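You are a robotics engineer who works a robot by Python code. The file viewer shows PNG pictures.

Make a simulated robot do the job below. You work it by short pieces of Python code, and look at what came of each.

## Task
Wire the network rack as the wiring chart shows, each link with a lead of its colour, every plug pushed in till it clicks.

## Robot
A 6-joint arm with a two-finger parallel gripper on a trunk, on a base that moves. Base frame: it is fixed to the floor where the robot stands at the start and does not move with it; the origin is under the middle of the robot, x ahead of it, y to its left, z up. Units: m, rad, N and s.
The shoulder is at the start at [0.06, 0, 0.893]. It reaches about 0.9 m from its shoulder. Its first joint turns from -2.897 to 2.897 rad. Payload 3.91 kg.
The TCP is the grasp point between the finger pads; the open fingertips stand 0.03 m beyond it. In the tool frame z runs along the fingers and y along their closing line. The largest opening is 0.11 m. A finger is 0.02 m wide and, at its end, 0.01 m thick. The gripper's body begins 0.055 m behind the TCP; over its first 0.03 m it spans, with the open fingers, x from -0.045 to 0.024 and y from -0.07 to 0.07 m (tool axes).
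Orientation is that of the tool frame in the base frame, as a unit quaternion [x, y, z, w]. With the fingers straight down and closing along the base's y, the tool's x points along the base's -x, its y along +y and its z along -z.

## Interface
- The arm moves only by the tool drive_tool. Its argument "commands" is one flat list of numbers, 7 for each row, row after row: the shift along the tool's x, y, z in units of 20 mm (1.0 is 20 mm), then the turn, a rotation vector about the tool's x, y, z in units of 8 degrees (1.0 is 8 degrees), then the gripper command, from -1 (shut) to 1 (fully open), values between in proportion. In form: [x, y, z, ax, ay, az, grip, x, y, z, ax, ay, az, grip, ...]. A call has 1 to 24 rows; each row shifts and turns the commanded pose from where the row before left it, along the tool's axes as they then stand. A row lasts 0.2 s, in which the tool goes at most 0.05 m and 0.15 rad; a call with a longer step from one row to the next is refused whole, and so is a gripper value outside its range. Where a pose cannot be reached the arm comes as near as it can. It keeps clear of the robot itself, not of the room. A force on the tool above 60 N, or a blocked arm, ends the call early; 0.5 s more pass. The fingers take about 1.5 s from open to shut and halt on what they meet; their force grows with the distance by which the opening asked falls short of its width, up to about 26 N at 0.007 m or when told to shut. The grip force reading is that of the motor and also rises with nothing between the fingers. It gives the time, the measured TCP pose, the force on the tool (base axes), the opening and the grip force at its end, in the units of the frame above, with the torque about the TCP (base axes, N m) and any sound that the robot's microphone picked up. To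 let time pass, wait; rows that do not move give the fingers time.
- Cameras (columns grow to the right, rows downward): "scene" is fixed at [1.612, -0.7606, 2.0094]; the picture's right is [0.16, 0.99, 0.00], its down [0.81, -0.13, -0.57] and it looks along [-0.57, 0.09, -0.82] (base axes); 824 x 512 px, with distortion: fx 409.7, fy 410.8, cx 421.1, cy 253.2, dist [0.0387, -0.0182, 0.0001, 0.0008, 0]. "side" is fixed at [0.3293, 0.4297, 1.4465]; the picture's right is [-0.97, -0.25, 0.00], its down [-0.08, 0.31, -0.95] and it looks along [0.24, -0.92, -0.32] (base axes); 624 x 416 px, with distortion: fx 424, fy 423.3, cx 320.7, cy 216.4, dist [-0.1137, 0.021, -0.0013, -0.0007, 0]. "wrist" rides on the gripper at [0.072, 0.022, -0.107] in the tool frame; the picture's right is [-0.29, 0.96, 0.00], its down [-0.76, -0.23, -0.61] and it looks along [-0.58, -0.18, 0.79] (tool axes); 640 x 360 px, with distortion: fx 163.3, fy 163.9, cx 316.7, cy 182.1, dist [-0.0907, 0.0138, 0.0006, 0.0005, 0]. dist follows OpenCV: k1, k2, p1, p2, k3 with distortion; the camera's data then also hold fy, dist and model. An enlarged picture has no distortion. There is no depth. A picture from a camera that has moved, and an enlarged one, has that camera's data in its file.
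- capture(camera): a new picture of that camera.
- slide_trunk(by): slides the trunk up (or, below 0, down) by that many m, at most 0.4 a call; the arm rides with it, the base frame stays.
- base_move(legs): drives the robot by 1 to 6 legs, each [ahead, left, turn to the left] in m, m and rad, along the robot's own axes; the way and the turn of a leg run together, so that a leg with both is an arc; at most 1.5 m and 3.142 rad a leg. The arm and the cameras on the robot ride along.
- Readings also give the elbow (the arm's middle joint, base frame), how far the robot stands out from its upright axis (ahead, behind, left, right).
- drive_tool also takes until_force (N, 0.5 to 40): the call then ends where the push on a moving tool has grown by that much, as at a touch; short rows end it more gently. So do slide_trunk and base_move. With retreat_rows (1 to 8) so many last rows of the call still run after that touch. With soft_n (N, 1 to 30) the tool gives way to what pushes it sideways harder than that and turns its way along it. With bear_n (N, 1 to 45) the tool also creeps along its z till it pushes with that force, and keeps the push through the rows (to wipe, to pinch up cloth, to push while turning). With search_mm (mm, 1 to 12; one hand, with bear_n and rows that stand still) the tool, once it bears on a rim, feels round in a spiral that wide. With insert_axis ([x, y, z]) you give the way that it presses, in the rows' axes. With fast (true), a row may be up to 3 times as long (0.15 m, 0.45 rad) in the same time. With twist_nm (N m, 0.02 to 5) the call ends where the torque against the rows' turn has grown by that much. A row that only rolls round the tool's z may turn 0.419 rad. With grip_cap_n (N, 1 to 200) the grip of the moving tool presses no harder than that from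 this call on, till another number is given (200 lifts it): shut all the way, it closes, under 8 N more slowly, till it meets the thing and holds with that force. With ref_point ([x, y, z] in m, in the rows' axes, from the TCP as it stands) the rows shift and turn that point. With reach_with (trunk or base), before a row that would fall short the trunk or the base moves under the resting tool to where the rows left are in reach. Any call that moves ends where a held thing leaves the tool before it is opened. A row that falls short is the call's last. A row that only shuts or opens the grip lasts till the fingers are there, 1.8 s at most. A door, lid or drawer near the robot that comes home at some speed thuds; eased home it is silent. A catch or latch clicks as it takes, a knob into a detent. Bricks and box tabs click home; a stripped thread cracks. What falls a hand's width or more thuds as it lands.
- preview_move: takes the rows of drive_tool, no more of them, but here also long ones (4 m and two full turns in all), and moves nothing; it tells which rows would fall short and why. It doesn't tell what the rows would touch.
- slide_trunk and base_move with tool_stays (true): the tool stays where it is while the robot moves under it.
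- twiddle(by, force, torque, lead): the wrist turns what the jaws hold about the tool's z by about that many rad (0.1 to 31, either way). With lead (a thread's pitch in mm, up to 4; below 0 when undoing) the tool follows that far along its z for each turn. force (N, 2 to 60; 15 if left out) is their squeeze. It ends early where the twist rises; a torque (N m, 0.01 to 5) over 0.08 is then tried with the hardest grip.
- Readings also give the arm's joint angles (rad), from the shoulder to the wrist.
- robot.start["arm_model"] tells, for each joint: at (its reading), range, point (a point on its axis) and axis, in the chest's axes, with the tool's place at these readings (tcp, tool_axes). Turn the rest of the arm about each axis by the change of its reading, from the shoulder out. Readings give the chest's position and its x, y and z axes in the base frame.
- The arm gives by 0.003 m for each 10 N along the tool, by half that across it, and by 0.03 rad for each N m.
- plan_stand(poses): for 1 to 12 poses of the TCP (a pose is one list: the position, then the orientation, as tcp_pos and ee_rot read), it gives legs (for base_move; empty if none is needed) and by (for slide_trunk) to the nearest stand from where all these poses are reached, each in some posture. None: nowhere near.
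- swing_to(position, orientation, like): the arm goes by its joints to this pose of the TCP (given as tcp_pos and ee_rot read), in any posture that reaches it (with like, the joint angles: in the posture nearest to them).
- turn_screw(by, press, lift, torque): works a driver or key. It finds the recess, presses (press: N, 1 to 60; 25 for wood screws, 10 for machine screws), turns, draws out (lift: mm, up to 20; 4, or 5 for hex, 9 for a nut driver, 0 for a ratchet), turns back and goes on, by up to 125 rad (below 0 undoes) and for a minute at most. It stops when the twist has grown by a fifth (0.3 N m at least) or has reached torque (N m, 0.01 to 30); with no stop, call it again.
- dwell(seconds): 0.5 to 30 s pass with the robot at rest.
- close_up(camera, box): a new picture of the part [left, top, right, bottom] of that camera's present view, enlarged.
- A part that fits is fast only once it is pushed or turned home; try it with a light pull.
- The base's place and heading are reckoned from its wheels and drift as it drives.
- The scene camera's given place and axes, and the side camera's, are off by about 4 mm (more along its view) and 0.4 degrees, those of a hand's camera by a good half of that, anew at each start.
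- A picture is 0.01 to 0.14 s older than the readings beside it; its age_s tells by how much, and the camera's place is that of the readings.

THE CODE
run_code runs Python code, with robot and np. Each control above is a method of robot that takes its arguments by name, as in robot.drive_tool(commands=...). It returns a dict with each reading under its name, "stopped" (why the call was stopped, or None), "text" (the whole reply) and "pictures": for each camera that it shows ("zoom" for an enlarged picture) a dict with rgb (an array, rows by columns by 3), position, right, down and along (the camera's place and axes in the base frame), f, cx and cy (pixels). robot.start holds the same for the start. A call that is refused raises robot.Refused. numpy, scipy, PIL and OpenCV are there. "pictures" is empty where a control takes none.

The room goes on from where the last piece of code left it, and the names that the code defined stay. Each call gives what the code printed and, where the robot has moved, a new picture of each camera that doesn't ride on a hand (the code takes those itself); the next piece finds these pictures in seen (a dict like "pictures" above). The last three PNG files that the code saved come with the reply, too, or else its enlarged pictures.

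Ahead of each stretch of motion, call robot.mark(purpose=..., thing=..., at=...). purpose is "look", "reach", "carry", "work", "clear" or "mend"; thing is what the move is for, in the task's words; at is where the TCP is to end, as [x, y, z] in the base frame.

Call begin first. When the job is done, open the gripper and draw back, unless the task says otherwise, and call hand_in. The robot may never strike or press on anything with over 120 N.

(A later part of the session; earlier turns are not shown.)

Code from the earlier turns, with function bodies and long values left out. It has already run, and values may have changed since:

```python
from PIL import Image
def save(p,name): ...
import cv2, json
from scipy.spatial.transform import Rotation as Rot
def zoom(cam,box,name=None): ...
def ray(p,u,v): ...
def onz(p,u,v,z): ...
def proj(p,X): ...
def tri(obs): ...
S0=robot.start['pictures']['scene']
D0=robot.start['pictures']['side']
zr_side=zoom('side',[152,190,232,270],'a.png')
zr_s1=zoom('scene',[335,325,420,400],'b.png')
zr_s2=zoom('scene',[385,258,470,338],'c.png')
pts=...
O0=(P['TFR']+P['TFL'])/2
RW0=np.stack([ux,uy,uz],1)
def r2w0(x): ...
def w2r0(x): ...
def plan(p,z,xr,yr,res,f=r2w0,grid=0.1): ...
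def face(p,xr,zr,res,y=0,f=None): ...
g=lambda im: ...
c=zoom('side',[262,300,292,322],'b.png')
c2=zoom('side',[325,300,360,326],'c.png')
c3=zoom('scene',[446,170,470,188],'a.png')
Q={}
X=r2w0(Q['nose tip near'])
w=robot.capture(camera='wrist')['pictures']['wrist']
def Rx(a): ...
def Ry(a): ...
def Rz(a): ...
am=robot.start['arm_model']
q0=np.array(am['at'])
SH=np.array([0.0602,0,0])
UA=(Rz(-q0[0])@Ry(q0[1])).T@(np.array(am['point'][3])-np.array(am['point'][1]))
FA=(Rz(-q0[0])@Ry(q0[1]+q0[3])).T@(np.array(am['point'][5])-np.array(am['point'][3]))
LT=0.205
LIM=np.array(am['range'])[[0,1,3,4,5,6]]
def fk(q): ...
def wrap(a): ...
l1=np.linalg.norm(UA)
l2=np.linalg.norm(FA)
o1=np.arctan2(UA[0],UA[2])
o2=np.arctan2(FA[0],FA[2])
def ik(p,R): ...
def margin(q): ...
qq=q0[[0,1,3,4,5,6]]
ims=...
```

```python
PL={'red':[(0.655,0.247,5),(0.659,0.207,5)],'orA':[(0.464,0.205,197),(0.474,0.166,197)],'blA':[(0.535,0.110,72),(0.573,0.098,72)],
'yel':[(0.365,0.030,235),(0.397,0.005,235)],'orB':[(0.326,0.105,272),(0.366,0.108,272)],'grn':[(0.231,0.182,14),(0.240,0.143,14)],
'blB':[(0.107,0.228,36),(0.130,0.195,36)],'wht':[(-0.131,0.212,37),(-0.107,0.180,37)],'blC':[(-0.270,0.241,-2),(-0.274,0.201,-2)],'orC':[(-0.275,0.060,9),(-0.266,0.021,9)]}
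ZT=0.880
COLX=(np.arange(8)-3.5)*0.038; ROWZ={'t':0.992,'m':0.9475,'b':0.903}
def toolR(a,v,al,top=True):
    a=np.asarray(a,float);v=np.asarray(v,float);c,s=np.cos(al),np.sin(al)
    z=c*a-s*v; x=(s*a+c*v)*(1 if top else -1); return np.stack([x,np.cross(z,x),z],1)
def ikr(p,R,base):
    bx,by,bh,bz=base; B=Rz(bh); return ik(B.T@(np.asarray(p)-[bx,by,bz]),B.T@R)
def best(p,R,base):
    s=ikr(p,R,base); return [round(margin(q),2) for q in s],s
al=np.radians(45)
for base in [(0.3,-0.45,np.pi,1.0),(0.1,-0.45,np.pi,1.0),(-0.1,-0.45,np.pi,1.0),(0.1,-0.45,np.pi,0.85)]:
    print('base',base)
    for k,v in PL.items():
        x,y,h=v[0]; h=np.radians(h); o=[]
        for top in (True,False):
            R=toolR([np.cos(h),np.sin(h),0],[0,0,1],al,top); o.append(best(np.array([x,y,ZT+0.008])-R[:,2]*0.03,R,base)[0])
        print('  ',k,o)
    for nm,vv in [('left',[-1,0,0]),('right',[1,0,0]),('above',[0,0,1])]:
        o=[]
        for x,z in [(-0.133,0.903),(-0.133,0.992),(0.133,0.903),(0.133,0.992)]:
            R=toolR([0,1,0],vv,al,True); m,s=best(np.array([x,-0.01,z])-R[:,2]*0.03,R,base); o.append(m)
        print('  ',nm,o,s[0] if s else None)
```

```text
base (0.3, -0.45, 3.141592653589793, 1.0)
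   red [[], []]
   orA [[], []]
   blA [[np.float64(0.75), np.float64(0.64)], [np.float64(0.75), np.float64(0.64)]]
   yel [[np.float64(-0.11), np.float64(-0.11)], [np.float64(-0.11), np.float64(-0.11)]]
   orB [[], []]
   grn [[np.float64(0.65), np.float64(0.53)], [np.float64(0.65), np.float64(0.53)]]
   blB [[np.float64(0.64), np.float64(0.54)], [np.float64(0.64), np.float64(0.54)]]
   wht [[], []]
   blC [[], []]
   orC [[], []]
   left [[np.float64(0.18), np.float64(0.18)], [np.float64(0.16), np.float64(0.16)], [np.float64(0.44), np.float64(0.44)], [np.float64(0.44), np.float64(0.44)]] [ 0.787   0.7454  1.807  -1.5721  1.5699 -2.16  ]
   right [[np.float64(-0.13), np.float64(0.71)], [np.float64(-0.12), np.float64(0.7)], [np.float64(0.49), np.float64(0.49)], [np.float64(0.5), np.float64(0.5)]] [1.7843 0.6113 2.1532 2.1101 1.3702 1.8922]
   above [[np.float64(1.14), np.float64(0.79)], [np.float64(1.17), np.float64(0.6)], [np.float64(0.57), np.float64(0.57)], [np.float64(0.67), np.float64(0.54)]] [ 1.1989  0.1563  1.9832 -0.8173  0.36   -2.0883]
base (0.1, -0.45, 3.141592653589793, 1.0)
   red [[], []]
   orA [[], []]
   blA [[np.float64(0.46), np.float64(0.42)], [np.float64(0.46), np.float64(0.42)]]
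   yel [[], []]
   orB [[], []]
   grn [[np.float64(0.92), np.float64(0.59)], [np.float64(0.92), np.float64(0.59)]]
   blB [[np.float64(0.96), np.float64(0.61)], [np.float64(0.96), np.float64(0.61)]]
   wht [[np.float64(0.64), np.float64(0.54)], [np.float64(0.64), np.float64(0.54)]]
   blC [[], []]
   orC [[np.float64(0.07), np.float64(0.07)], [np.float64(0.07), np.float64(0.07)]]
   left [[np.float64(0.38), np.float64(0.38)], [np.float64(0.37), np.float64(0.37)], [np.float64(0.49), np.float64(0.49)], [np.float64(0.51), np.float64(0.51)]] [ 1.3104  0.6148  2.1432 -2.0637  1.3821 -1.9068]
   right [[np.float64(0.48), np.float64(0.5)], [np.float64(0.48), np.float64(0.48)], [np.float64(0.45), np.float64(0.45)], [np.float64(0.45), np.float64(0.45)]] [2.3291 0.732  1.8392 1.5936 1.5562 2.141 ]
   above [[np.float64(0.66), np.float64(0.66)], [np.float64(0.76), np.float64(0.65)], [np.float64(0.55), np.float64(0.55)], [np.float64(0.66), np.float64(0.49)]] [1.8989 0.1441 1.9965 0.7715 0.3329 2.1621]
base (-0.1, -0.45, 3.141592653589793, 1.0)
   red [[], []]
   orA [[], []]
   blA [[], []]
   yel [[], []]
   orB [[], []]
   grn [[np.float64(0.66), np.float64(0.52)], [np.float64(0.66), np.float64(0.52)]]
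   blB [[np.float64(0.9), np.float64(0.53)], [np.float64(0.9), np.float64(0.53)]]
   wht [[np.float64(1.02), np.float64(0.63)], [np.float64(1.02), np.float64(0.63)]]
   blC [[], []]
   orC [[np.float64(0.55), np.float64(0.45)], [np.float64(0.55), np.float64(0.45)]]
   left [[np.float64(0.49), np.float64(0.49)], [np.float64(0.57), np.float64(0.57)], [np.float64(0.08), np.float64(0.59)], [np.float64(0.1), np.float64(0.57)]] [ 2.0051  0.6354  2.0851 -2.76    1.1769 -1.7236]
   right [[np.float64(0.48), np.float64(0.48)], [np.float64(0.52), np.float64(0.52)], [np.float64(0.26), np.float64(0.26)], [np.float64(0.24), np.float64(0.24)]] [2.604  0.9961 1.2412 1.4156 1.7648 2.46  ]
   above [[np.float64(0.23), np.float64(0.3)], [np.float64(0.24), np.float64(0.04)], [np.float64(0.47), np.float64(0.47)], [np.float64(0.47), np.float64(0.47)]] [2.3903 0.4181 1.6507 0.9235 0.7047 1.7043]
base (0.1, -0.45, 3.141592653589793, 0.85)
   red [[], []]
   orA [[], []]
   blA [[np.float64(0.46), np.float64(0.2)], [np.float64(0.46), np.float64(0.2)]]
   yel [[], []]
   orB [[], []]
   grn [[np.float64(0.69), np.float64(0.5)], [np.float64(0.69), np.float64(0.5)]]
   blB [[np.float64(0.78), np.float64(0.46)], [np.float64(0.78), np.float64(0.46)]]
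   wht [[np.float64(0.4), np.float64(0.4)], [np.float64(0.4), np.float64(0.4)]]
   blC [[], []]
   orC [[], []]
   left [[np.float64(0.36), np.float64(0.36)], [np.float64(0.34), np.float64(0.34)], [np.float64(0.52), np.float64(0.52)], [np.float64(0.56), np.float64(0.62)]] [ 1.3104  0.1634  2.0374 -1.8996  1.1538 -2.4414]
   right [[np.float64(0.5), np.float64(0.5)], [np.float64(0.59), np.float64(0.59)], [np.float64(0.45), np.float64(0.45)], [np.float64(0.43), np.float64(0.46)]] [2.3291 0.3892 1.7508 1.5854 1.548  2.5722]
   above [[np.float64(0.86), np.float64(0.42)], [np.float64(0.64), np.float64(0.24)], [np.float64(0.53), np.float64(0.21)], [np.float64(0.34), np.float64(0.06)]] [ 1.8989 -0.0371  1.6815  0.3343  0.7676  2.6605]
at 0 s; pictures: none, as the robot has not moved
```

```python
def se2leg(a,b):
    th=wrap(b[2]-a[2]); d=Rz(a[2])[:2,:2].T@(np.array(b[:2])-np.array(a[:2]))
    if abs(th)<1e-6: return [float(d[0]),float(d[1]),0.]
    V=np.array([[np.sin(th),-(1-np.cos(th))],[1-np.cos(th),np.sin(th)]])/th; v=np.linalg.solve(V,d)
    return [float(v[0]),float(v[1]),float(th)]
h0=np.arctan2(RW0[0,1],RW0[0,0]); s0=w2r0([0,0,0])
way=[(s0[0],s0[1],h0-0.004),(1.14,-0.44,np.pi),(0.10,-0.45,np.pi)]
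legs=[se2leg(way[i],way[i+1]) for i in range(2)]; print(legs)
robot.mark(purpose='reach',thing='green lead',at=[float(v) for v in r2w0([0.01,-0.03,1.145])])
r=robot.base_move(legs=legs); print(r['text'])
w=robot.capture(camera='wrist')['pictures']['wrist']; save(w,'a.png')
```

```text
[[0.44927691015131965, 0.594648735093298, -0.7534327465736652], [1.0399999999999998, 0.010000000000000136, 0.0]]
time: 8.9
tcp_pos: [1.1893, -0.6784, 1.1454]
ee_rot: [0.361, 0.933, 0.0, 0.0]
contact_force: [-0.2, -0.6, -0.4]
wrist_torque: [-0.01, -0.01, 0.0]
gripper_width: 0.1097
grip_force: 0.0
joint angles: [1.494, 0.374, 0.0, 0.782, 0.0, 1.986, -1.494]
elbow: [1.3831, -0.4253, 1.243]
trunk travel left (down, up): [-0.333, 0.257]
robot x, y, heading: [1.4051, -0.302, -0.739]
stands out: [0.296, 0.296, 0.296, 0.493]
chest position: [1.4051, -0.3029, 0.8931]
chest axes: [[0.7397, -0.6729, -0.0003], [0.6729, 0.7397, 0.0004], [-0.0001, -0.0005, 1.0]]
at 9 s; pictures: scene, side, a.png
```

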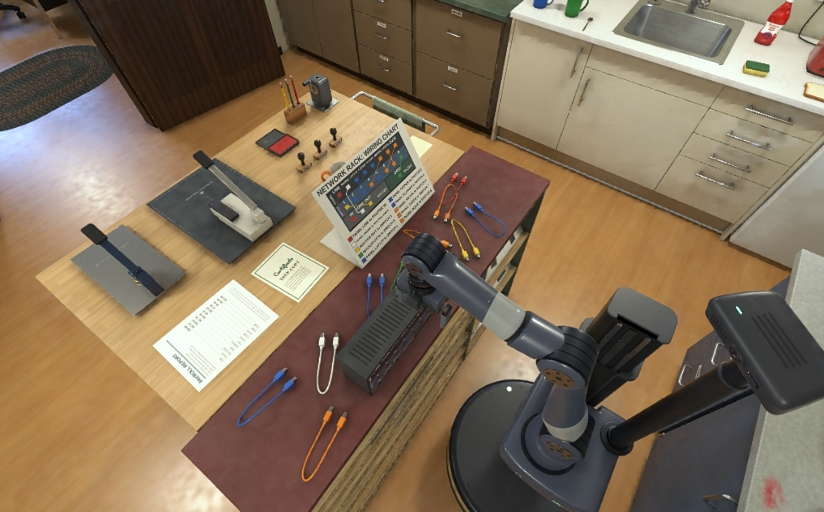

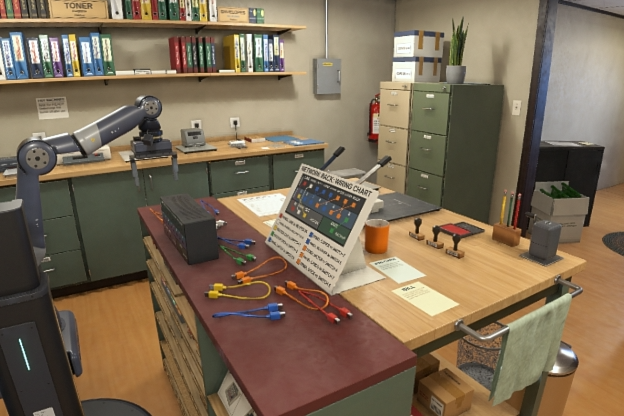

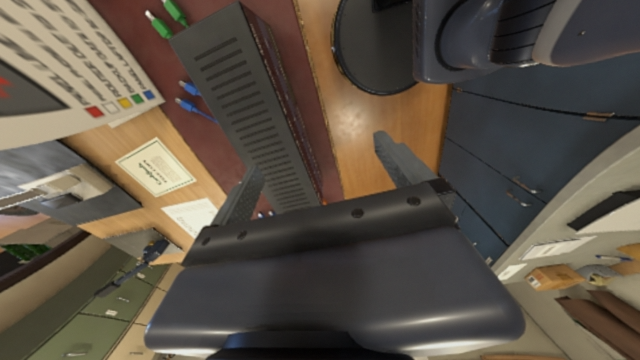

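```python
ga=zoom('side',[115,115,195,190],'a.png')
gb=zoom('scene',[390,230,470,335],'b.png')
w1=zoom('wrist',[130,0,350,130],'c.png')
print({k:v for k,v in w1.items() if k!='rgb'})
```

```text
{'position': array([ 1.1511, -0.6153,  1.2533]), 'right': array([0.8585, 0.5128, 0.0021]), 'down': array([ 0.4063, -0.6827,  0.6073]), 'along': array([ 0.3128, -0.5205, -0.7945]), 'f': 362.2, 'cx': 522.8, 'cy': 474.9, 'age_s': 0.039}
at 9 s; pictures: a.png, b.png, c.png
```

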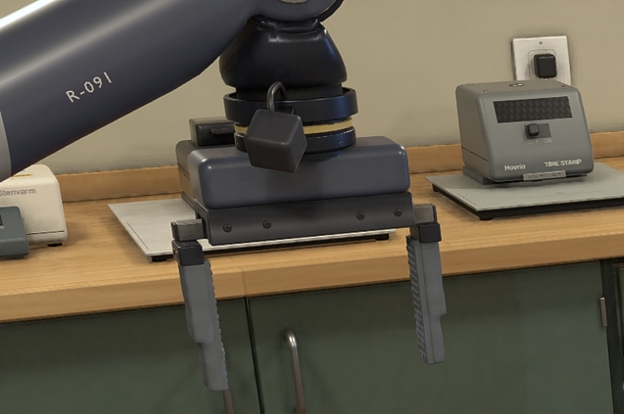

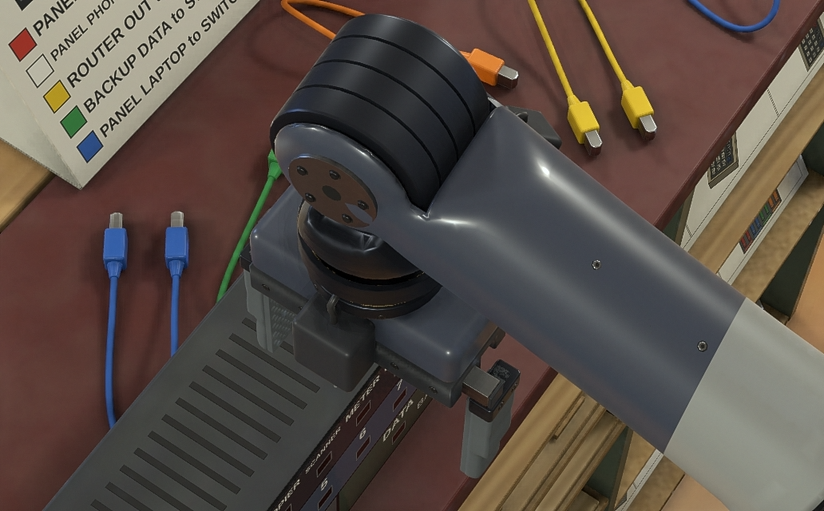

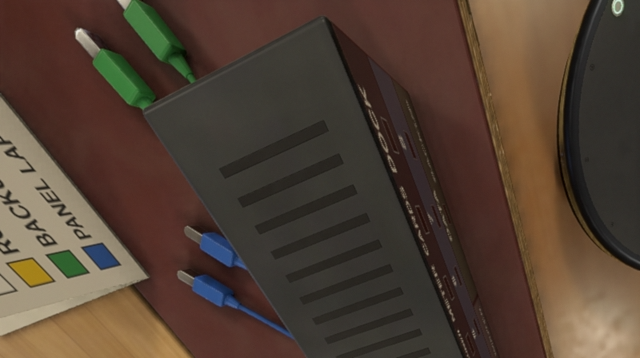

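```python
from scipy.optimize import least_squares
from scipy import ndimage as ndi
def xcam(p,R,t):   # camera expressed in a frame whose pose in the camera's present frame is (R,t)
    q=dict(p); q['position']=R.T@(np.array(p['position'])-t)
    for k in('right','down','along'): q[k]=R.T@np.array(p[k])
    return q
ident=lambda x:np.asarray(x)
PORTS={}
for i in range(8): PORTS['t%d'%(i+1)]=(i,'t'); PORTS['m%d'%(i+1)]=(i,'m')
for i in (0,1,2,6): PORTS['b%d'%(i+1)]=(i,'b')
def port(n): i,r=PORTS[n]; return np.array([COLX[i],0,ROWZ[r]])
def port_tmpl(res,w=0.0138,h=0.0108,lw=0.0005,pad=0.0022):
    nx=int((w/2+pad)/res);nz=int((h/2+pad)/res); X,Z=np.meshgrid(np.arange(-nx,nx+1)*res,np.arange(-nz,nz+1)*res)
    d=np.maximum(np.abs(X)-w/2,np.abs(Z)-h/2); return np.exp(-0.5*(d/lw)**2).astype('f4')
def subpk(m):
    j,i=np.unravel_index(np.argmax(m),m.shape)
    if j in(0,m.shape[0]-1) or i in(0,m.shape[1]-1): return None
    di=0.5*(m[j,i-1]-m[j,i+1])/(m[j,i-1]-2*m[j,i]+m[j,i+1]); dj=0.5*(m[j-1,i]-m[j+1,i])/(m[j-1,i]-2*m[j,i]+m[j+1,i])
    return i+di,j+dj,m[j,i]
def find_port(p,n,sr=0.006,res=0.0002,c=None):
    c=port(n) if c is None else c; T=port_tmpl(res); hx=(T.shape[1]//2+int(sr/res));hz=(T.shape[0]//2+int(sr/res))
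    uv=proj(p,c)[0]; H,W=p['rgb'].shape[:2]
    if not(8<uv[0]<W-8 and 8<uv[1]<H-8): return None
    im=face(p,(c[0]-hx*res,c[0]+(hx+.5)*res),(c[2]-(hz+.5)*res,c[2]+hz*res),res,0,ident)
    gq=im[...,1].astype('f4'); gq=gq-ndi.gaussian_filter(gq,0.0015/res)
    m=cv2.matchTemplate(gq,T-ndi.gaussian_filter(T,0.0015/res),cv2.TM_CCOEFF_NORMED); k=subpk(m)
    if k is None: return None
    return c+np.array([(k[0]-int(sr/res))*res,0,-(k[1]-int(sr/res))*res]),k[2]
sc=[xcam(zoom('scene',b),RW0,O0) for b in ([345,335,425,395],[385,285,465,350])]
sd=[xcam(zoom('side',[150,192,230,268]),RW0,O0)]
for n in PORTS:
    print(n,[ (np.round((f[0]-port(n))[[0,2]]*1000,1),round(float(f[1]),2)) if f else None for f in [find_port(p,n,0.01) for p in sc+sd]])
Image.fromarray(np.vstack([plan(xcam(zr_s1,RW0,O0),1.0195,(-0.18,0.18),(-0.02,0.11),0.0004,ident,0.05),plan(xcam(zr_s2,RW0,O0),1.0195,(-0.18,0.18),(-0.02,0.11),0.0004,ident,0.05),plan(xcam(w1,RW0,O0),1.0195,(-0.18,0.18),(-0.02,0.11),0.0004,ident,0.05)])).save('a.png')
```

```text
t1 [(array([-9.7,  8.9]), 0.4), None, (array([2.1, 2. ]), 0.52)]
m1 [(array([ 2.3, -1.5]), 0.4), None, (array([1.9, 2.4]), 0.52)]
t2 [(array([ 3.2, -8.8]), 0.37), None, (array([ 0.7, -8.6]), 0.52)]
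m2 [(array([ 2.7, -1.8]), 0.38), None, (array([2. , 2.2]), 0.53)]
t3 [(array([ 3.8, -9.1]), 0.36), (array([ 3.8, -8.7]), 0.38), (array([0.7, 1.4]), 0.53)]
m3 [None, None, (array([ 2.1, -8.4]), 0.53)]
t4 [None, (array([ 4.3, -8.7]), 0.37), (array([ 1.4, -8.9]), 0.53)]
m4 [None, None, (array([ 1.6, -8.6]), 0.54)]
t5 [None, (array([ 4.9, -9. ]), 0.37), (array([-0.2, -9.3]), 0.54)]
m5 [None, (array([-9.1,  7. ]), 0.38), (array([ 2.1, -8.9]), 0.55)]
t6 [None, (array([ 5.5, -9.4]), 0.38), (array([0.3, 0.8]), 0.53)]
m6 [None, (array([-9. ,  6.5]), 0.38), (array([ 1.1, -9.3]), 0.55)]
t7 [None, (array([-3.6,  8.1]), 0.18), (array([-0.1,  0.5]), 0.54)]
m7 [None, (array([-8.2,  6.1]), 0.39), (array([ 0.2, -9.5]), 0.59)]
t8 [None, None, (array([-0.3,  0.2]), 0.54)]
m8 [None, None, None]
b1 [None, None, (array([2.3, 2.8]), 0.48)]
b2 [(array([ 2.5, -8. ]), 0.34), None, (array([1.9, 2.6]), 0.52)]
b3 [(array([ 3.1, -8.3]), 0.33), None, (array([1.4, 2.2]), 0.51)]
b7 [None, (array([2.2, 4.1]), 0.35), (array([ 0.8, -9.2]), 0.55)]
at 9 s; pictures: a.png
```

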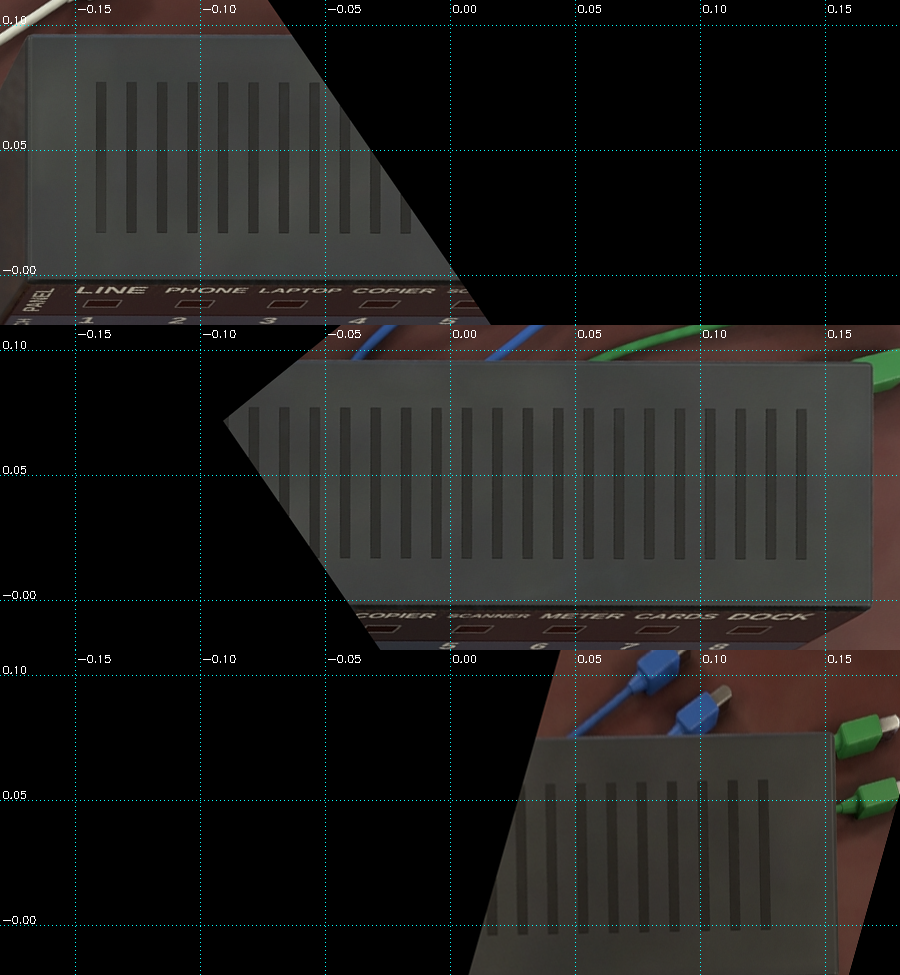

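```python
ZTOP=1.0195; SLX=np.linspace(-0.14,0.14,24); SLY=(0.0185,0.0785); DEPTH=0.097; HALF=0.169
def slot_pt(i,e): return np.array([SLX[i],SLY[e],ZTOP])
def slot_tmpl(res,e):
    n=int(0.005/res); X,Y=np.meshgrid(np.arange(-n,n+1)*res,-np.arange(-n,n+1)*res)
    t=1-((np.abs(X)<0.002)&((Y>0) if e==0 else (Y<0))).astype('f4'); t[n]=(t[n-1]+t[n+1])/2; return ndi.gaussian_filter(t,0.0003/res)
def find_slot(p,i,e,sr=0.004,res=0.0002):
    c=slot_pt(i,e); T=slot_tmpl(res,e); h=T.shape[0]//2+int(sr/res)
    uv=proj(p,c+np.array([[0.007,0.007,0],[-0.007,0.007,0],[0.007,-0.007,0],[-0.007,-0.007,0]])); H,W=p['rgb'].shape[:2]
    if uv.min()<1 or uv[:,0].max()>W-2 or uv[:,1].max()>H-2 or (c-p['position'])@p['along']<0.02: return None
    im=plan(p,ZTOP,(c[0]-h*res,c[0]+(h+.5)*res),(c[1]-(h+.5)*res,c[1]+h*res),res,ident,0)
    m=cv2.matchTemplate(im.astype('f4').mean(2),T,cv2.TM_CCOEFF_NORMED); k=subpk(m)
    if k is None: return None
    return c+np.array([(k[0]-int(sr/res))*res,-(k[1]-int(sr/res))*res,0]),k[2]
def feats(p,sr=0.004,pth=0.45,sth=0.8):
    out=[]
    for n in PORTS:
        if p['position'][1]>-0.02 or (port(n)-p['position'])@p['along']<0.02: continue
        f=find_port(p,n,sr)
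        if f and f[1]>pth: out.append((n,proj(p,f[0])[0],f[1]))
    if p['position'][2]>ZTOP+0.03:
      for i in range(24):
        for e in(0,1):
            f=find_slot(p,i,e,sr)
            if f and f[1]>sth: out.append(((i,e),proj(p,f[0])[0],f[1]))
    return out
def fpos(n): return port(n) if isinstance(n,str) else slot_pt(*n)
def pert(p,x):  # small change of a camera in its own axes
    A=np.stack([p['right'],p['down'],p['along']],1); U,_,Vt=np.linalg.svd(A);A=U@Vt; B=A@Rot.from_rotvec(x[3:6]).as_matrix()
    q=dict(p); q['position']=p['position']+A@x[:3]; q['right'],q['down'],q['along']=B.T; return q
man={'TFR':[HALF,0,ZTOP],'TBR':[HALF,DEPTH,ZTOP],'TFL':[-HALF,0,ZTOP],'TBL':[-HALF,DEPTH,ZTOP],'BFR':[HALF,0,0.882],'BFL':[-HALF,0,0.882],'DOCK':port('t8'),'8':port('m8'),'DATA':port('b7'),'LINE':port('t1'),'1':port('m1'),'IN':port('b1'),'OUT':port('b3')}
CAL={}
for ci,cam in enumerate(['scene','side']):
    def res_(x): return np.concatenate([np.concatenate([(proj(pert(xcam(o[ci][0],RW0,O0),x),man[k])[0]-o[ci][1:])/1.5 for k,o in pts.items()]),x[:3]/0.005,x[3:]/0.007])
    s=least_squares(res_,np.zeros(6)); CAL[cam]=s.x; print(cam,s.x,np.round(s.fun[:-6]*1.5,1))
def fixed(p,cam): return pert(xcam(p,RW0,O0),CAL[cam])
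for cam,pp in [('scene',zr_s1),('scene',zr_s2),('side',zr_side)]:
    q=fixed(pp,cam); F=feats(q,pth=0.3,sth=0.7)
    print(cam,[(n,tuple(np.round(uv-proj(q,fpos(n))[0],1).tolist()),round(float(s),2)) for n,uv,s in F if isinstance(n,str) or n[0]%4==0])
print(r['tcp_pos'],r['ee_rot'],r['joint angles'])
```

```text
scene [-0.0029  0.0014  0.0002  0.003  -0.0002 -0.0028] [ 2.5 -0.3  1.1  0.2 -0.3 -0.3  2.2  2.4  1.  -1.6  2.1  2.8 -1.5  0.6 -1.4  0.8 -0.5 -0.2 -2.4 -2.  -1.3 -0.9 -0.8 -0.5 -0.5 -1.3]
side [-0.005  -0.0025  0.002  -0.0005  0.0019 -0.0057] [-1.5  0.3 -2.7  0.3 -2.  -0.3 -0.1 -0.1 -1.9  1.1 -0.7  2.5  2.  -1.2  1.4 -0.7  1.4 -0.9  2.  -0.3  0.3 -0.3  0.5 -0.5  1.1  0. ]
scene [('t1', (1.4, 0.7), 0.78), ('m1', (1.0, 0.4), 0.75), ('t2', (1.5, 0.5), 0.78), ('m2', (0.8, 0.0), 0.76), ('t3', (1.5, 0.4), 0.78), ('m3', (1.1, 0.0), 0.76), ('t4', (1.3, 0.1), 0.79), ('m4', (0.9, -0.3), 0.76), ('m5', (0.9, -0.4), 0.76), ('b1', (0.4, 0.1), 0.74), ('b2', (0.5, -0.2), 0.73), ('b3', (0.6, -0.4), 0.73), ((0, 0), (-2.4, -2.5), 0.91), ((0, 1), (-3.3, -3.1), 0.94), ((4, 0), (-2.3, -2.9), 0.95), ((4, 1), (-3.3, -3.2), 0.93), ((8, 0), (-2.2, -2.9), 0.94)]
scene [('t4', (1.3, -0.2), 0.63), ('t5', (1.3, -0.4), 0.78), ('m5', (0.8, -0.7), 0.73), ('t6', (1.2, -0.4), 0.78), ('m6', (0.8, -0.7), 0.74), ('t7', (1.2, -0.4), 0.76), ('m7', (0.8, -0.8), 0.73), ('t8', (1.1, -0.4), 0.77), ('m8', (0.9, -0.8), 0.71), ('b7', (0.6, -1.2), 0.71), ((8, 1), (-2.9, -3.4), 0.95), ((12, 0), (-1.8, -3.0), 0.93), ((12, 1), (-2.7, -3.4), 0.94), ((16, 0), (-1.8, -3.0), 0.92), ((16, 1), (-2.8, -3.4), 0.93), ((20, 0), (-1.9, -3.0), 0.93), ((20, 1), (-2.8, -3.3), 0.93)]
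side [('t8', (-0.5, 2.8), 0.32), ('b1', (-0.7, -0.7), 0.4), ('b2', (-0.9, -0.8), 0.47), ('b3', (-1.1, -0.8), 0.5), ((0, 0), (0.7, -1.3), 0.9), ((4, 0), (0.8, -1.3), 0.93), ((8, 0), (0.7, -1.3), 0.93), ((12, 0), (0.8, -1.3), 0.91), ((12, 1), (1.0, -1.8), 0.92), ((16, 0), (0.8, -1.2), 0.94), ((16, 1), (1.1, -1.8), 0.92), ((20, 0), (0.5, -1.2), 0.91), ((20, 1), (0.7, -1.8), 0.93)]
[1.1893, -0.6784, 1.1454] [0.361, 0.933, 0.0, 0.0] [1.494, 0.374, 0.0, 0.782, 0.0, 1.986, -1.494]
at 9 s; pictures: none, as the robot has not moved
```

```python
HE=np.zeros(6)                      # hand-eye correction
ST=[np.array([O0[0],O0[1],0,np.arctan2(RW0[1,0],RW0[0,0]),0,0])]   # rack pose per stand: x,y,z,yaw,rx,ry
ST[0][:2]+=(RW0@np.array([-0.015,-0.019,0]))[:2]
def stT(s=None):
    s=ST[-1] if s is None else s
    R=Rz(s[3])@Rx(s[4])@Ry(s[5]); c=np.array([0,0,0.95]); return R,np.array(s[:3])+c-R@c
def wcam(p,s=None,he=None): return pert(xcam(p,*stT(s)),HE if he is None else he)
OBS=[]   # (cam, raw picture without rgb, stand index, feats)
def strip(p): return {k:v for k,v in p.items() if k!='rgb'}
def addobs(p,cam='wrist',**kw):
    q=wcam(p) if cam=='wrist' else fixed(p,cam); F=feats(q,**kw)
    if F: OBS.append([cam,strip(p),len(ST)-1,F])
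    return len(F),(np.round(np.median([uv-proj(q,fpos(n))[0] for n,uv,_ in F],0),1) if F else None)
for cam,pp in [('scene',zr_s1),('scene',zr_s2),('side',zr_side)]: print(addobs(pp,cam,pth=0.39,sth=0.85))
print(addobs(w1))
MP=np.array([0.038,0.992,0.9475,0.903,0.14,0.0185,0.0785,1.0195,0.0]); MP0=MP.copy()
def setmodel(m):
    global COLX,ROWZ,SLX,SLY,ZTOP
    COLX=(np.arange(8)-3.5)*m[0]; ROWZ={'t':m[1],'m':m[2],'b':m[3]}; SLX=np.linspace(-m[4],m[4],24)+m[8]; SLY=(m[5],m[6]); ZTOP=m[7]
def fproj(p,X):
    c=X-p['position']; z=c@p['along']; return np.stack([c@p['right']/z*p['f']+p['cx'],c@p['down']/z*p.get('fy',p['f'])+p['cy']],1)
def bundle(verbose=True):
    global HE,MP
    n=len(ST); x0=np.concatenate([HE,CAL['scene'],CAL['side'],MP]+ST)
    def res_(x,split=False):
        setmodel(x[18:27]); out=[]
        for cam,p,si,F in OBS:
            q=wcam(p,x[27+6*si:33+6*si],x[:6]) if cam=='wrist' else pert(xcam(p,RW0,O0),x[6:12] if cam=='scene' else x[12:18])
            X=np.array([fpos(f[0]) for f in F]); uv=np.array([f[1] for f in F]); d=np.linalg.norm(X-q['position'],axis=1)[:,None]
            out.append(((fproj(q,X)-uv)*d/p['f']/0.0002/max(1,np.sqrt(len(F)/6))).ravel())
        if split: return out
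        pr=[x[:3]/0.002,x[3:6]/0.004,x[6:9]/0.005,x[9:12]/0.007,x[12:15]/0.005,x[15:18]/0.007,(x[18:27]-MP0)/np.array([.001,.003,.00001,.003,.003,.003,.003,.003,.002])]
        for si in range(n): s=x[27+6*si:33+6*si]; pr+=[s[4:6]/0.001,[s[2]/0.005],(s[:4]-ST[si][:4])/0.05]
        for si in range(1,n): pr+=[[(x[29+6*si]-x[29+6*(si-1)])/0.0005]]
        return np.concatenate(out+pr)
    s=least_squares(res_,x0,loss='soft_l1',x_scale=1e-3); x=s.x
    HE=x[:6]; CAL['scene']=x[6:12]; CAL['side']=x[12:18]; MP=x[18:27]
    for si in range(n): ST[si]=x[27+6*si:33+6*si]
    o=res_(x,True)
    if verbose: print('HE',HE,'\nMP',np.round(MP,5),'\nST',ST[-1],'\nrms mm',[round(float(np.sqrt(np.mean(a**2))*0.2*max(1,np.sqrt(len(a)/12))),2) for a in o][-14:])
bundle()
w2=zoom('wrist',[200,100,340,220],'a.png'); print(addobs(w2)); bundle()
wg=zoom('wrist',[125,0,215,50],'b.png')
```

```text
(29, array([-2.2, -2.7]))
(43, array([-1.9, -3. ]))
(41, array([ 0.7, -1.3]))
(17, array([ 2.8, -3.5]))
HE [-0.      0.0001 -0.0001 -0.0017  0.0005  0.0005] 
MP [0.0381 0.9917 0.9475 0.9031 0.1403 0.0201 0.0806 1.0199 0.    ] 
ST [ 1.176  -0.7189 -0.0012  2.4018  0.     -0.0001] 
rms mm [0.04, 0.06, 0.07, 0.05]
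(33, array([0.3, 0.4]))
HE [ 0.      0.0001 -0.0001 -0.0013  0.0003  0.0002] 
MP [0.0381 0.9917 0.9475 0.9031 0.1404 0.0202 0.0806 1.0198 0.0001] 
ST [ 1.1761 -0.7188 -0.0009  2.4024 -0.     -0.0001] 
rms mm [0.04, 0.06, 0.07, 0.09, 0.09]
at 9 s; pictures: a.png, b.png
```

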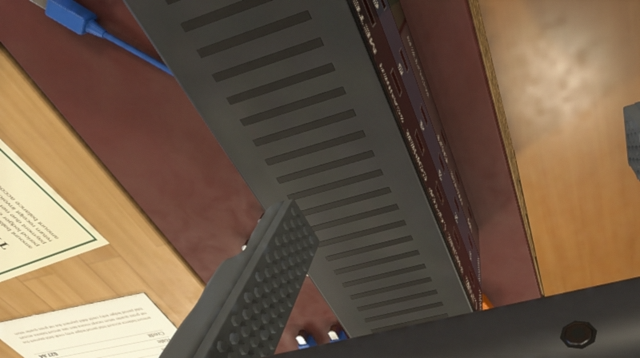

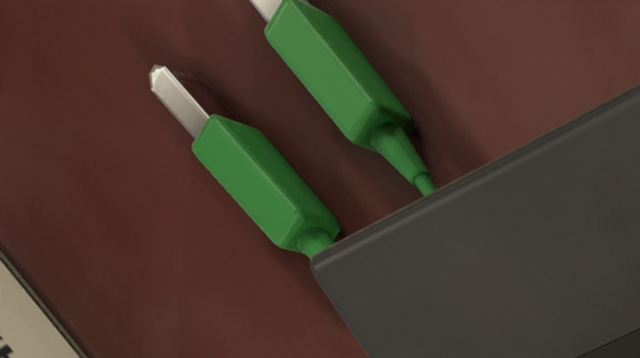

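```python
from scipy.spatial import ConvexHull
DIM=np.array([0.024,0.016,0.013,0.0013])  # length, wide, thin, edge radius
HUE={'red':3,'or':25,'yel':50,'grn':115,'bl':220}
def colm(rgb,col):
    f=rgb.astype('f4')/255; hsv=cv2.cvtColor(f,cv2.COLOR_RGB2HSV); h,s,v=hsv[...,0],hsv[...,1],hsv[...,2]
    R,G,B=f[...,0],f[...,1],f[...,2]
    if col=='grn': return np.clip((G-np.maximum(R,B))/(v+0.05)/0.5+0.5,0,1)*np.clip((G-B)/(v+.02)/0.25,0,1)
    if col=='bl': return np.clip(((B-R)/(v+0.05)-0.1)/0.45,0,1)
    if col=='wht': return np.clip((np.minimum(G,B)-0.2)/0.2,0,1)*np.clip((0.45-s)/0.2,0,1)
    dh=np.abs((h-HUE[col]+180)%360-180)
    if col=='red': return np.clip((s-0.5)/0.25,0,1)*np.clip((R-G-0.12)/0.2,0,1)*np.clip((16-dh)/6,0,1)
    return np.clip((s-0.5)/0.3,0,1)*np.clip((R-B-0.15)/0.25,0,1)*np.clip((19-dh)/7,0,1)
sph=np.array([[np.cos(a)*np.cos(b),np.sin(a)*np.cos(b),np.sin(b)] for a in np.linspace(0,np.pi/2,4) for b in np.linspace(0,np.pi/2,4)])
sg=np.array([[i,j,k] for i in(-1,1) for j in(-1,1) for k in(-1,1)])
def body_pts(D): return np.concatenate([s*(np.array(D[:3])/2-D[3])+s*sph*D[3] for s in sg])   # plug axes: nose, wide, thin
ang=np.linspace(0,2*np.pi,16,endpoint=False)
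def boot_pts(D): return np.concatenate([np.stack([np.full(16,-D[0]/2-l),r_*np.cos(ang),r_*np.sin(ang)],1) for l,r_ in((0,0.0043),(0.0098,0.0028))])
def nose_pts(D): return np.array([[D[0]/2+l,j*0.00585,k*0.004] for l in(0,0.012) for j in(-1,1) for k in(-1,1)])
def hull(p,pts_,c,R):
    uv=fproj(p,c+pts_@R.T); return uv[ConvexHull(uv).vertices]
def sdist(H,q):
    e=np.roll(H,-1,0)-H; L=np.linalg.norm(e,axis=1); ok=L>1e-6; n=np.stack([e[:,1],-e[:,0]],1)[ok]/L[ok,None]
    return np.max(np.einsum('qij,ij->qi',q[:,None]-H[ok][None],n),1)
def edge_pts(p,m,c,R,D,rng,which):
    Hs=[hull(p,f(D),c,R) for f in(body_pts,boot_pts,nose_pts)]; H=Hs[which]; pxmm=p['f']/((c-p['position'])@p['along'])*0.001
    e=np.roll(H,-1,0)-H; L=np.linalg.norm(e,axis=1); cs=np.r_[0,np.cumsum(L)]; s=np.arange(0,cs[-1],0.7*pxmm); i=np.searchsorted(cs,s,'right')-1
    q=H[i]+e[i]*((s-cs[i])/L[i])[:,None]; n=np.stack([e[i,1],-e[i,0]],1)/L[i,None]
    ok=sdist(Hs[1-which],q)>0.8*pxmm
    if which==0: ok&=sdist(Hs[2],q)>0.3*pxmm
    else: ok&=np.linalg.norm(q-fproj(p,(c+R@[-D[0]/2-0.011,0,0])[None]),axis=1)>3.6*pxmm
    q,n=q[ok],n[ok]
    if len(q)==0: return q
    w=max(2,int(0.6*pxmm*2)); K=int(rng*pxmm*2)+w; t=np.arange(-K,K+1)*0.5; S=q[:,None]+n[:,None]*t[None,:,None]
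    v=cv2.remap(m,S[...,0].astype('f4'),S[...,1].astype('f4'),cv2.INTER_LINEAR,borderMode=cv2.BORDER_CONSTANT,borderValue=np.nan)
    ker=np.r_[np.ones(w),0,-np.ones(w)]/w; sc=np.stack([np.correlate(a,ker,'valid') for a in v]); sc=np.nan_to_num(sc,nan=-1); k=np.argmax(sc*(1-0.25*(t[w:-w]/t[-1])**2),1); good=sc[np.arange(len(k)),k]>0.4
    return (q+n*t[k+w][:,None])[good]
def flatR(h): return np.array([[np.cos(h),0,np.sin(h)],[np.sin(h),0,-np.cos(h)],[0,1,0.]])
def fit_plug(pics,col,c,R,sig=(1,1,1,1,1,1),fitdim=False,rngs=(3,2,1.2,0.8,0.6),D=None):
    D=DIM.copy() if D is None else D; c0=np.array(c,float);R0=R; ms=[colm(p['rgb'],col).astype('f4') for p in pics]; x=np.zeros(9); sig=np.array(sig,float)
    def st(x): return c0+x[:3],Rot.from_rotvec(x[3:6]).as_matrix()@R0,D+np.r_[x[6:9],0]
    for rng in rngs:
        c,R,Dd=st(x); E=[[edge_pts(p,m,c,R,Dd,rng,k) for k in(0,1)] for p,m in zip(pics,ms)]
        def res_(x):
            c,R,Dd=st(x); o=[]
            for p,e in zip(pics,E):
                pxmm=p['f']/((c-p['position'])@p['along'])*0.001
                for k,f in enumerate((body_pts,boot_pts)):
                    if len(e[k]): o.append(sdist(hull(p,f(Dd),c,R),e[k])/pxmm/(0.15 if k==0 else 0.3))
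            return np.concatenate(o+[x[:6]/sig,x[6:]/(0.01 if fitdim else 1e-6)])
        s=least_squares(res_,x,loss='soft_l1',x_scale=np.r_[[1e-3]*3,[0.05]*3,[1e-3]*3],max_nfev=20); x=s.x
    c,R,Dd=st(x); return dict(c=c,R=R,D=Dd,E=E,rms=float(np.median(np.abs(s.fun[:-9]))*0.15) if len(s.fun)>9 else 9,n=[len(e[0]) for e in E])
def overlay(p,f,i=None,size=330,half=0.032):
    c,R,D=f['c'],f['R'],f.get('D',DIM); uv=fproj(p,c[None])[0]; k=size/(2*half*p['f']/((c-p['position'])@p['along']))
    M=np.array([[k,0,size/2-k*uv[0]],[0,k,size/2-k*uv[1]]]); im=cv2.warpAffine(p['rgb'],M,(size,size),flags=cv2.INTER_CUBIC); T=lambda q:(q*k+M[:,2])
    for g_ in(body_pts,boot_pts,nose_pts): cv2.polylines(im,[np.round(T(hull(p,g_(D),c,R))*16).astype('i4')],True,(255,0,255),1,cv2.LINE_AA,4)
    if i is not None:
        for e in f['E'][i]:
            for q in e: cv2.circle(im,tuple(int(v) for v in T(q)),1,(0,255,255),-1)
    return im
def show(ims,name='a.png',cols=4):
    ims=list(ims)
    while len(ims)%cols and len(ims)>cols: ims.append(np.zeros_like(ims[0]))
    Image.fromarray(np.vstack([np.hstack(ims[i:i+cols]) for i in range(0,len(ims),cols)])).save(name)
SIZE={'scene':(824,512),'side':(624,416),'wrist':(640,360)}
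def tocam(p,cam): return wcam(p) if cam=='wrist' else fixed(p,cam)
def view(cam,X,half=0.04,raw=False):
    p={'scene':S0,'side':D0}.get(cam) or robot.capture(camera='wrist')['pictures']['wrist']
    q=tocam(p,cam); X=np.asarray(X,float); uv=proj(q,X)[0]; W,H=SIZE[cam]; hh=max(H/12,half*q['f']/np.linalg.norm(X-q['position'])); hw=hh*W/H
    b=[max(0,uv[0]-hw),max(0,uv[1]-hh),min(W,uv[0]+hw),min(H,uv[1]+hh)]
    z=zoom(cam,[int(round(v)) for v in b]); o=tocam(z,cam); o['raw']=z; return o
ims=[]
for key,j,col,cams in [('blB',1,'bl',['scene','side','wrist']),('blA',1,'bl',['scene','side']),('grn',0,'grn',['scene','side','wrist'])]:
    x,y,h=PL[key][j]; c=np.array([x,y+0.003,0.889]); ps=[view(cm,c) for cm in cams]
    f=fit_plug(ps,col,c,flatR(np.radians(h)),fitdim=True,rngs=(5,4,3,2,1,0.7,0.6)); print(key,f['c'],f['R'].T.ravel(),f['D']*1000,f['rms'],f['n'])
    ims+=[overlay(p,f,i) for i,p in enumerate(ps)]
show(ims)
```

```text
blB [0.1285 0.1974 0.8892] [ 0.8166  0.5772  0.0074 -0.0159  0.0096  0.9998  0.577  -0.8166  0.017 ] [22.9519 15.3732 13.8535  1.3   ] 0.011762167057595457 [85, 70, 82]
blA [0.5748 0.1007 0.8881] [ 0.3226  0.9465  0.0036  0.088  -0.0337  0.9956  0.9424 -0.3209 -0.0942] [23.6693 16.3835 12.7434  1.3   ] 0.00839277152411748 [82, 80]
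grn [0.2288 0.1839 0.8892] [ 0.9721  0.2333  0.0226 -0.0226 -0.0026  0.9997  0.2333 -0.9724  0.0028] [23.5789 16.1742 13.7062  1.3   ] 0.133191376962949 [23, 75, 138]
at 9 s; pictures: a.png
```

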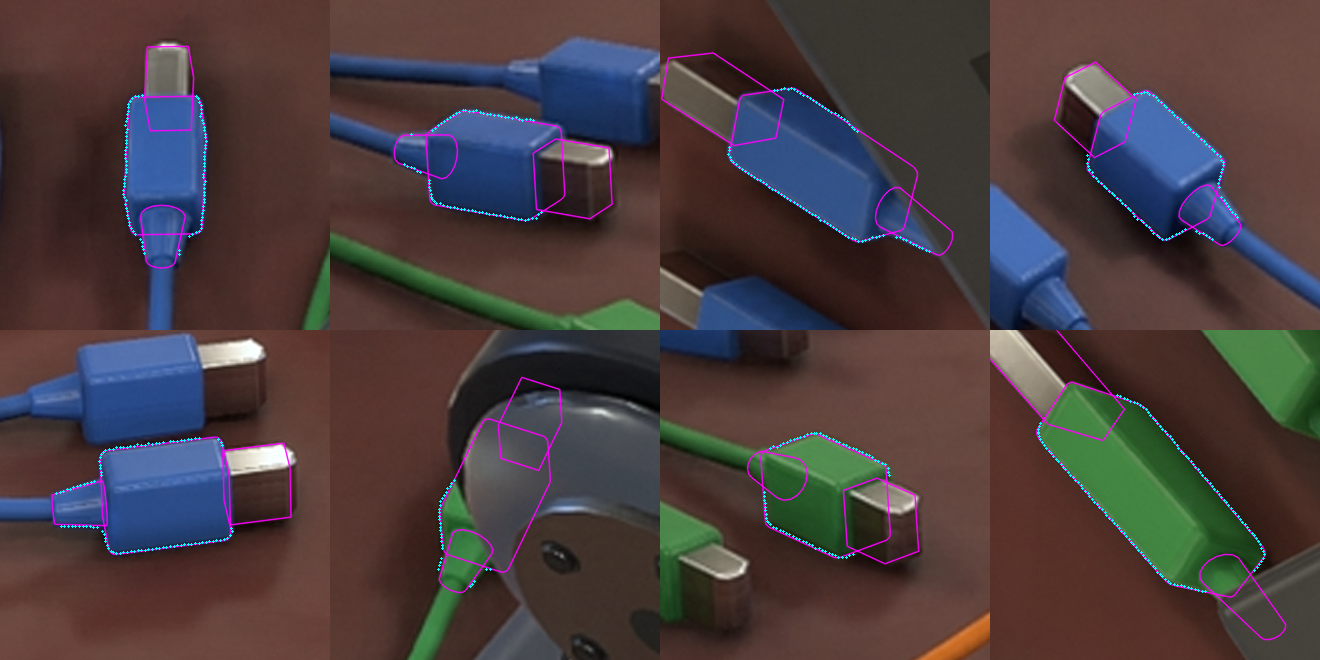

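```python
DIM=np.array([0.0232,0.0157,0.0136,0.0013]); ZT=0.8813; YE=-0.053
def nose_pts(D): return np.array([[D[0]/2+l,j*0.00585,k*0.004] for l in(0,0.0125) for j in(-1,1) for k in(-1,1)])
ch=[tri([(fixed(S0,'scene'),*a),(fixed(D0,'side'),*b)]) for a,b in [((313,191),(301,166)),((401,119),(379,192)),((435,192),(331,295)),((361,267),(266,242))]]
for c_ in ch: print(c_)
LAST=r
def upd(r_):
    global LAST
    LAST=r_; return r_
def tcp(r_=None):
    r_=r_ or LAST; R,t=stT(); return R.T@(np.array(r_['tcp_pos'])-t),R.T@Rot.from_quat(r_['ee_rot']).as_matrix()
def chest():
    R,t=stT(); A=np.array(LAST['chest axes']).T; p=R.T@(np.array(LAST['chest position'])-t); B=R.T@A
    return (p[0],p[1],np.arctan2(B[1,0],B[0,0]),p[2])
def qnow(): return np.array(LAST['joint angles'])[[0,1,3,4,5,6]]
def toW(p): R,t=stT(); return [float(v) for v in R@np.asarray(p,float)+t]
def boxpts(lo,hi,d=0.008):
    g_=[np.linspace(a,b,max(2,int(np.ceil((b-a)/d))+1)) for a,b in zip(lo,hi)]; G=np.stack(np.meshgrid(*g_,indexing='ij'),-1).reshape(-1,3)
    return G[np.any((np.abs(G-lo)<1e-9)|(np.abs(G-hi)<1e-9),1)]
def cyl(r_,z0,z1): return np.array([[r_*np.cos(a),r_*np.sin(a),z] for a in ang for z in np.linspace(z0,z1,4)])
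BODY=np.concatenate([boxpts((-0.024,-0.055,-0.075),(0.024,0.055,-0.055)),boxpts((-0.026,-0.058,-0.108),(0.026,0.058,-0.075)),boxpts((-0.046,-0.017,-0.10),(-0.024,0.017,-0.055)),cyl(0.037,-0.175,-0.108)])
CAMB=boxpts((0.062,0.006,-0.135),(0.098,0.042,-0.098))
def fingers(w): return np.concatenate([boxpts((-0.01,w/2,0.0),(0.01,w/2+0.010,0.03),0.004)*[1,s,1] for s in(1,-1)]+[boxpts((-0.011,w/2,-0.055),(0.011,w/2+0.015,0.0),0.005)*[1,s,1] for s in(1,-1)])
def sdbox(P_,lo,hi):
    d=np.maximum(np.array(lo)-P_,P_-np.array(hi)); return np.linalg.norm(np.maximum(d,0),axis=1)+np.minimum(d.max(1),0)
CHR=Rx(-np.radians(25)); 
PLUGGED={}
def obst(P_):
    o={'counter':sdbox(P_,(-0.545,YE,0),(0.86,1.3,ZT)),'rack':sdbox(P_,(-0.17,0,ZT-0.01),(0.17,0.101,ZTOP)),'chart':sdbox((P_-[0,0.272,ZT])@CHR,(0.122,0,0),(0.56,0.15,0.33)),'desk things':sdbox(P_,(-0.5,0.5,0),(0.9,1.3,1.15)),'cabinet':sdbox(P_,(-2,-2,0),(1.05,-0.83,0.95))}
    for n in PLUGGED:
        c=port(n); o['plug '+n]=np.minimum(sdbox(P_,c+[-0.008,-0.025,-0.007],c+[0.008,0,0.007]),sdbox(P_,c+[-0.0035,-0.035,-0.0035],c+[0.0035,0,0.0035]))
    return o
def clearance(p,R,w,q=None,base=None,skip=()):
    parts={'finger':(fingers(w)@R.T+p,0),'body':(BODY@R.T+p,0),'cam':(CAMB@R.T+p,0)}
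    if q is not None:
        _,_,e,wr,_=fk(q); B=Rz(base[2]); t=np.array([base[0],base[1],base[3]]); e=B@e+t; wr=B@wr+t; s=B@SH+t
        parts['forearm']=(np.linspace(e,wr,12),0.055); parts['upper']=(np.linspace(s,e,10),0.07)
    out={}
    for k,(P_,rad) in parts.items():
        for o,d in obst(P_).items():
            if o not in skip: out[k+'/'+o]=float(d.min()-rad)
    return out
def traj(wps,win=0.5,dt=0.02,p0=None,R0=None,w0=None):
    # wps: (position, rotation, opening, speed m/s[, turn speed rad/s])
    if p0 is None: p0,R0=tcp()
    w0=GW if w0 is None else w0
    Ps=[p0];Qs=[Rot.from_matrix(R0).as_quat()];Ws=[w0]
    for wp in wps:
        p1,R1,w1,v=wp[:4]; om=wp[4] if len(wp)>4 else 0.68; p1=np.asarray(p1,float); rv=Rot.from_matrix(R0.T@R1).as_rotvec()
        T=max(np.linalg.norm(p1-p0)/v,np.linalg.norm(rv)/om,dt); n=int(np.ceil(T/dt))
        for s in np.arange(1,n+1)/n:
            Ps.append(p0+(p1-p0)*s); q=Rot.from_matrix(R0@Rot.from_rotvec(rv*s).as_matrix()).as_quat(); Qs.append(q if q@Qs[-1]>0 else -q); Ws.append(w0+(w1-w0)*s)
        p0,R0,w0=p1,R1,w1
    A=np.hstack([Ps,Qs,np.array(Ws)[:,None]]); k=max(1,int(win/dt)); A=np.vstack([np.repeat(A[:1],k-1,0),A,np.repeat(A[-1:],k-1,0)])
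    A=np.stack([np.convolve(a,np.ones(k)/k,'valid') for a in A.T],1); n=max(1,int(np.ceil((len(A)-1)*dt/0.2))); s=np.linspace(0,len(A)-1,n+1)
    A=np.stack([np.interp(s,np.arange(len(A)),a) for a in A.T],1)
    return [(a[:3],Rot.from_quat(a[3:7]).as_matrix(),a[7]) for a in A]
def check(T,base=None,q=None,verbose=True,skip=()):
    base=base or chest(); q=qnow() if q is None else q; worst={}; mm=9; dq=0; Qs=[]
    for i,(p,R,w) in enumerate(T):
        S=ikr(p,R,base)
        if not S:
            if verbose: print('unreachable at',i)
            return None
        S=[q+wrap(s-q) for s in S]; s=min(S,key=lambda s:np.abs(s-q).sum())
        if i: dq=max(dq,np.abs(s-q).max())
        q=s; mm=min(mm,margin(q)); Qs.append(q)
        for k,d in clearance(p,R,w,q,base,skip).items():
            if d<worst.get(k,(9,))[0]: worst[k]=(round(d,4),i)
    Qs=np.array(Qs); low=sorted([(v,k) for k,v in worst.items()])[:5]
    if verbose: print('rows',len(T)-1,'limit margin %.2f max dq %.2f min|j5| %.2f'%(mm,dq,np.abs(Qs[:,4]).min()),'q end',np.round(q,2),'\n  clear',low)
    return dict(q=q,margin=mm,dq=dq,low=low,Qs=Qs,worst=worst)
def gcmd(w): return float(np.clip(w/0.11*2-1,-1,1))
def rows(T):
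    out=[]
    for (p,R,_),(p1,R1,w) in zip(T[:-1],T[1:]): out.append(list(R.T@(p1-p)/0.02)+list(np.degrees(Rot.from_matrix(R.T@R1).as_rotvec())/8)+[gcmd(w)])
    return out
GW=0.11
def run(T,**kw):
    global GW
    rs=rows(T); n=int(np.ceil(len(rs)/24)); k=int(np.ceil(len(rs)/n))
    for i in range(0,len(rs),k):
        if i: rs[i]=rows([(*tcp(),0),T[i+1]])[0] if REBASE and np.linalg.norm(T[i+1][0]-tcp()[0])<0.049 else rs[i]
        r_=upd(robot.drive_tool(commands=[float(v) for a in rs[i:i+k] for v in a],**kw))
        if r_['stopped']: break
    GW=T[-1][2]; rep(T[-1]); return r_
REBASE=False
def force(): return stT()[0].T@np.array(LAST['contact_force'])
def rep(t=None):
    p,R=tcp(); s='t %.1f tcp %s F %s w %.4f gf %.1f stop %s'%(LAST['time'],np.round(p,4),np.round(force(),1),LAST['gripper_width'],LAST['grip_force'],LAST['stopped'])
    if t is not None: s+=' | err mm %s deg %s'%(np.round((p-t[0])*1000,1),np.round(np.degrees(Rot.from_matrix(R@t[1].T).as_rotvec()),2))
    print(s)
    for l in LAST['text'].split('\n'):
        if not l.startswith(('time','tcp_pos','ee_rot','contact_force','wrist_torque','gripper_width','grip_force','joint angles','elbow','trunk travel','robot x','stands out','chest')): print('   >',l)
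def grasp_pose(c,a,v,al,top=True,fw=0.002,up=None):
    R=toolR(a,v,al,top); up=(0.0012+0.01*np.cos(al)-0.00785) if up is None else up
    return np.array(c)+fw*np.array(a)+up*np.array(v)-R[:,2]*0.03,R
print(chest(),tcp())
cg=np.array([0.2288,0.1839,0.8892]); hd=np.radians(4); al=np.radians(45)
pg,Rg=grasp_pose(cg,[np.cos(hd),np.sin(hd),0],[0,0,1],al)
print(sorted([(round(v,4),k) for k,v in clearance(pg,Rg,0.03).items()])[:4],ikr(pg,Rg,chest()))
for nm,vv in [('left',[-1,0,0]),('right',[1,0,0])]:
    pi_,Ri=grasp_pose(port('m8')+[0,-0.0126,0],[0,1,0],vv,al); print(nm,sorted([(round(v,4),k) for k,v in clearance(pi_,Ri,0.02).items()])[:4],ikr(pi_,Ri,chest()))
```

```text
(array([0.1397, 0.4273, 1.1444]), [array([0.9, 1.6]), array([ 1. , -1.1])])
(array([0.5548, 0.4229, 1.1451]), [array([-0.4, -1.1]), array([-0.9,  1.1])])
(array([0.5545, 0.2759, 0.8821]), [array([-0.3, -0.4]), array([-0.5,  0.4])])
(array([0.1322, 0.285 , 0.8872]), [array([0.2, 0.3]), array([ 0.3, -0.2])])
(np.float64(0.11093150463200754), np.float64(-0.4615911956541375), np.float64(-3.140590352333259), np.float64(0.893957997956392)) (array([ 0.0175, -0.0387,  1.1463]), array([[ 1.    ,  0.0008, -0.0001],
       [ 0.0008, -1.    ,  0.    ],
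       [-0.0001, -0.    , -1.    ]]))
[(0.0012, 'finger/counter'), (0.0171, 'body/rack'), (0.0359, 'body/counter'), (0.0405, 'cam/rack')] [array([ 1.5943,  1.047 ,  0.573 , -0.7861,  1.4707, -1.6013]), array([ 1.5943,  1.047 ,  0.573 ,  2.3554, -1.4707,  1.5403])]
left [(0.0035, 'finger/rack'), (0.0112, 'body/counter'), (0.0318, 'cam/rack'), (0.0412, 'finger/counter')] [array([ 1.2851,  0.4304,  2.0857, -1.9866,  1.2869, -2.1361]), array([ 1.2851,  0.4304,  2.0857,  1.155 , -1.2869,  1.0055])]
right [(0.0035, 'finger/rack'), (0.0112, 'body/counter'), (0.0242, 'cam/counter'), (0.0412, 'finger/counter')] [array([2.2905, 0.5776, 1.8222, 1.62  , 1.5257, 2.3115]), array([ 2.2905,  0.5776,  1.8222, -1.5216, -1.5257, -0.8301])]
at 9 s; pictures: none, as the robot has not moved
```

```python
T=traj([(pg+[-0.01,0,0.15],Rg,0.03,0.2),(pg+[0,0,0.045],Rg,0.028,0.15)])
k=check(T)
if k and k['low'][0][0][0]>0.008:
    robot.mark(purpose='reach',thing='green lead, first plug',at=toW(pg))
    run(T)
    pw=view('wrist',cg,0.05); ps=[pw,view('side',cg),view('scene',cg)]
    f=fit_plug([pw],'grn',cg,flatR(np.radians(13.5)),sig=(1,1,1e-5,1e-4,1e-4,1)); print(f['c'],f['R'][:,0],f['rms'],f['n'])
    show([overlay(pw,f,0,500,0.05),overlay(ps[1],f,None,500,0.08)])
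    w=robot.capture(camera='wrist')['pictures']['wrist']; save(w,'b.png')
```

```text
rows 14 limit margin 0.01 max dq 0.16 min|j5| 1.56 q end [ 1.59  1.03  0.47 -0.78  1.56 -1.69] 
  clear [((0.0171, 14), 'body/rack'), ((0.0276, 14), 'forearm/rack'), ((0.0325, 7), 'finger/rack'), ((0.0463, 14), 'finger/counter'), ((0.0644, 14), 'cam/rack')]
t 12.9 tcp [0.2071 0.1836 0.9563] F [ 1.2 -0.3  0.3] w 0.0284 gf 0.0 stop None | err mm [-2.5  1.   0.4] deg [-0.17  0.16  0.16]
   > joints allow a turn about the tool's z of: [4.538, -1.222]
[0.2283 0.1842 0.8892] [ 0.9732  0.23   -0.    ] 0.14834681626725907 [55]
at 13 s; pictures: scene, side, a.png, b.png
```

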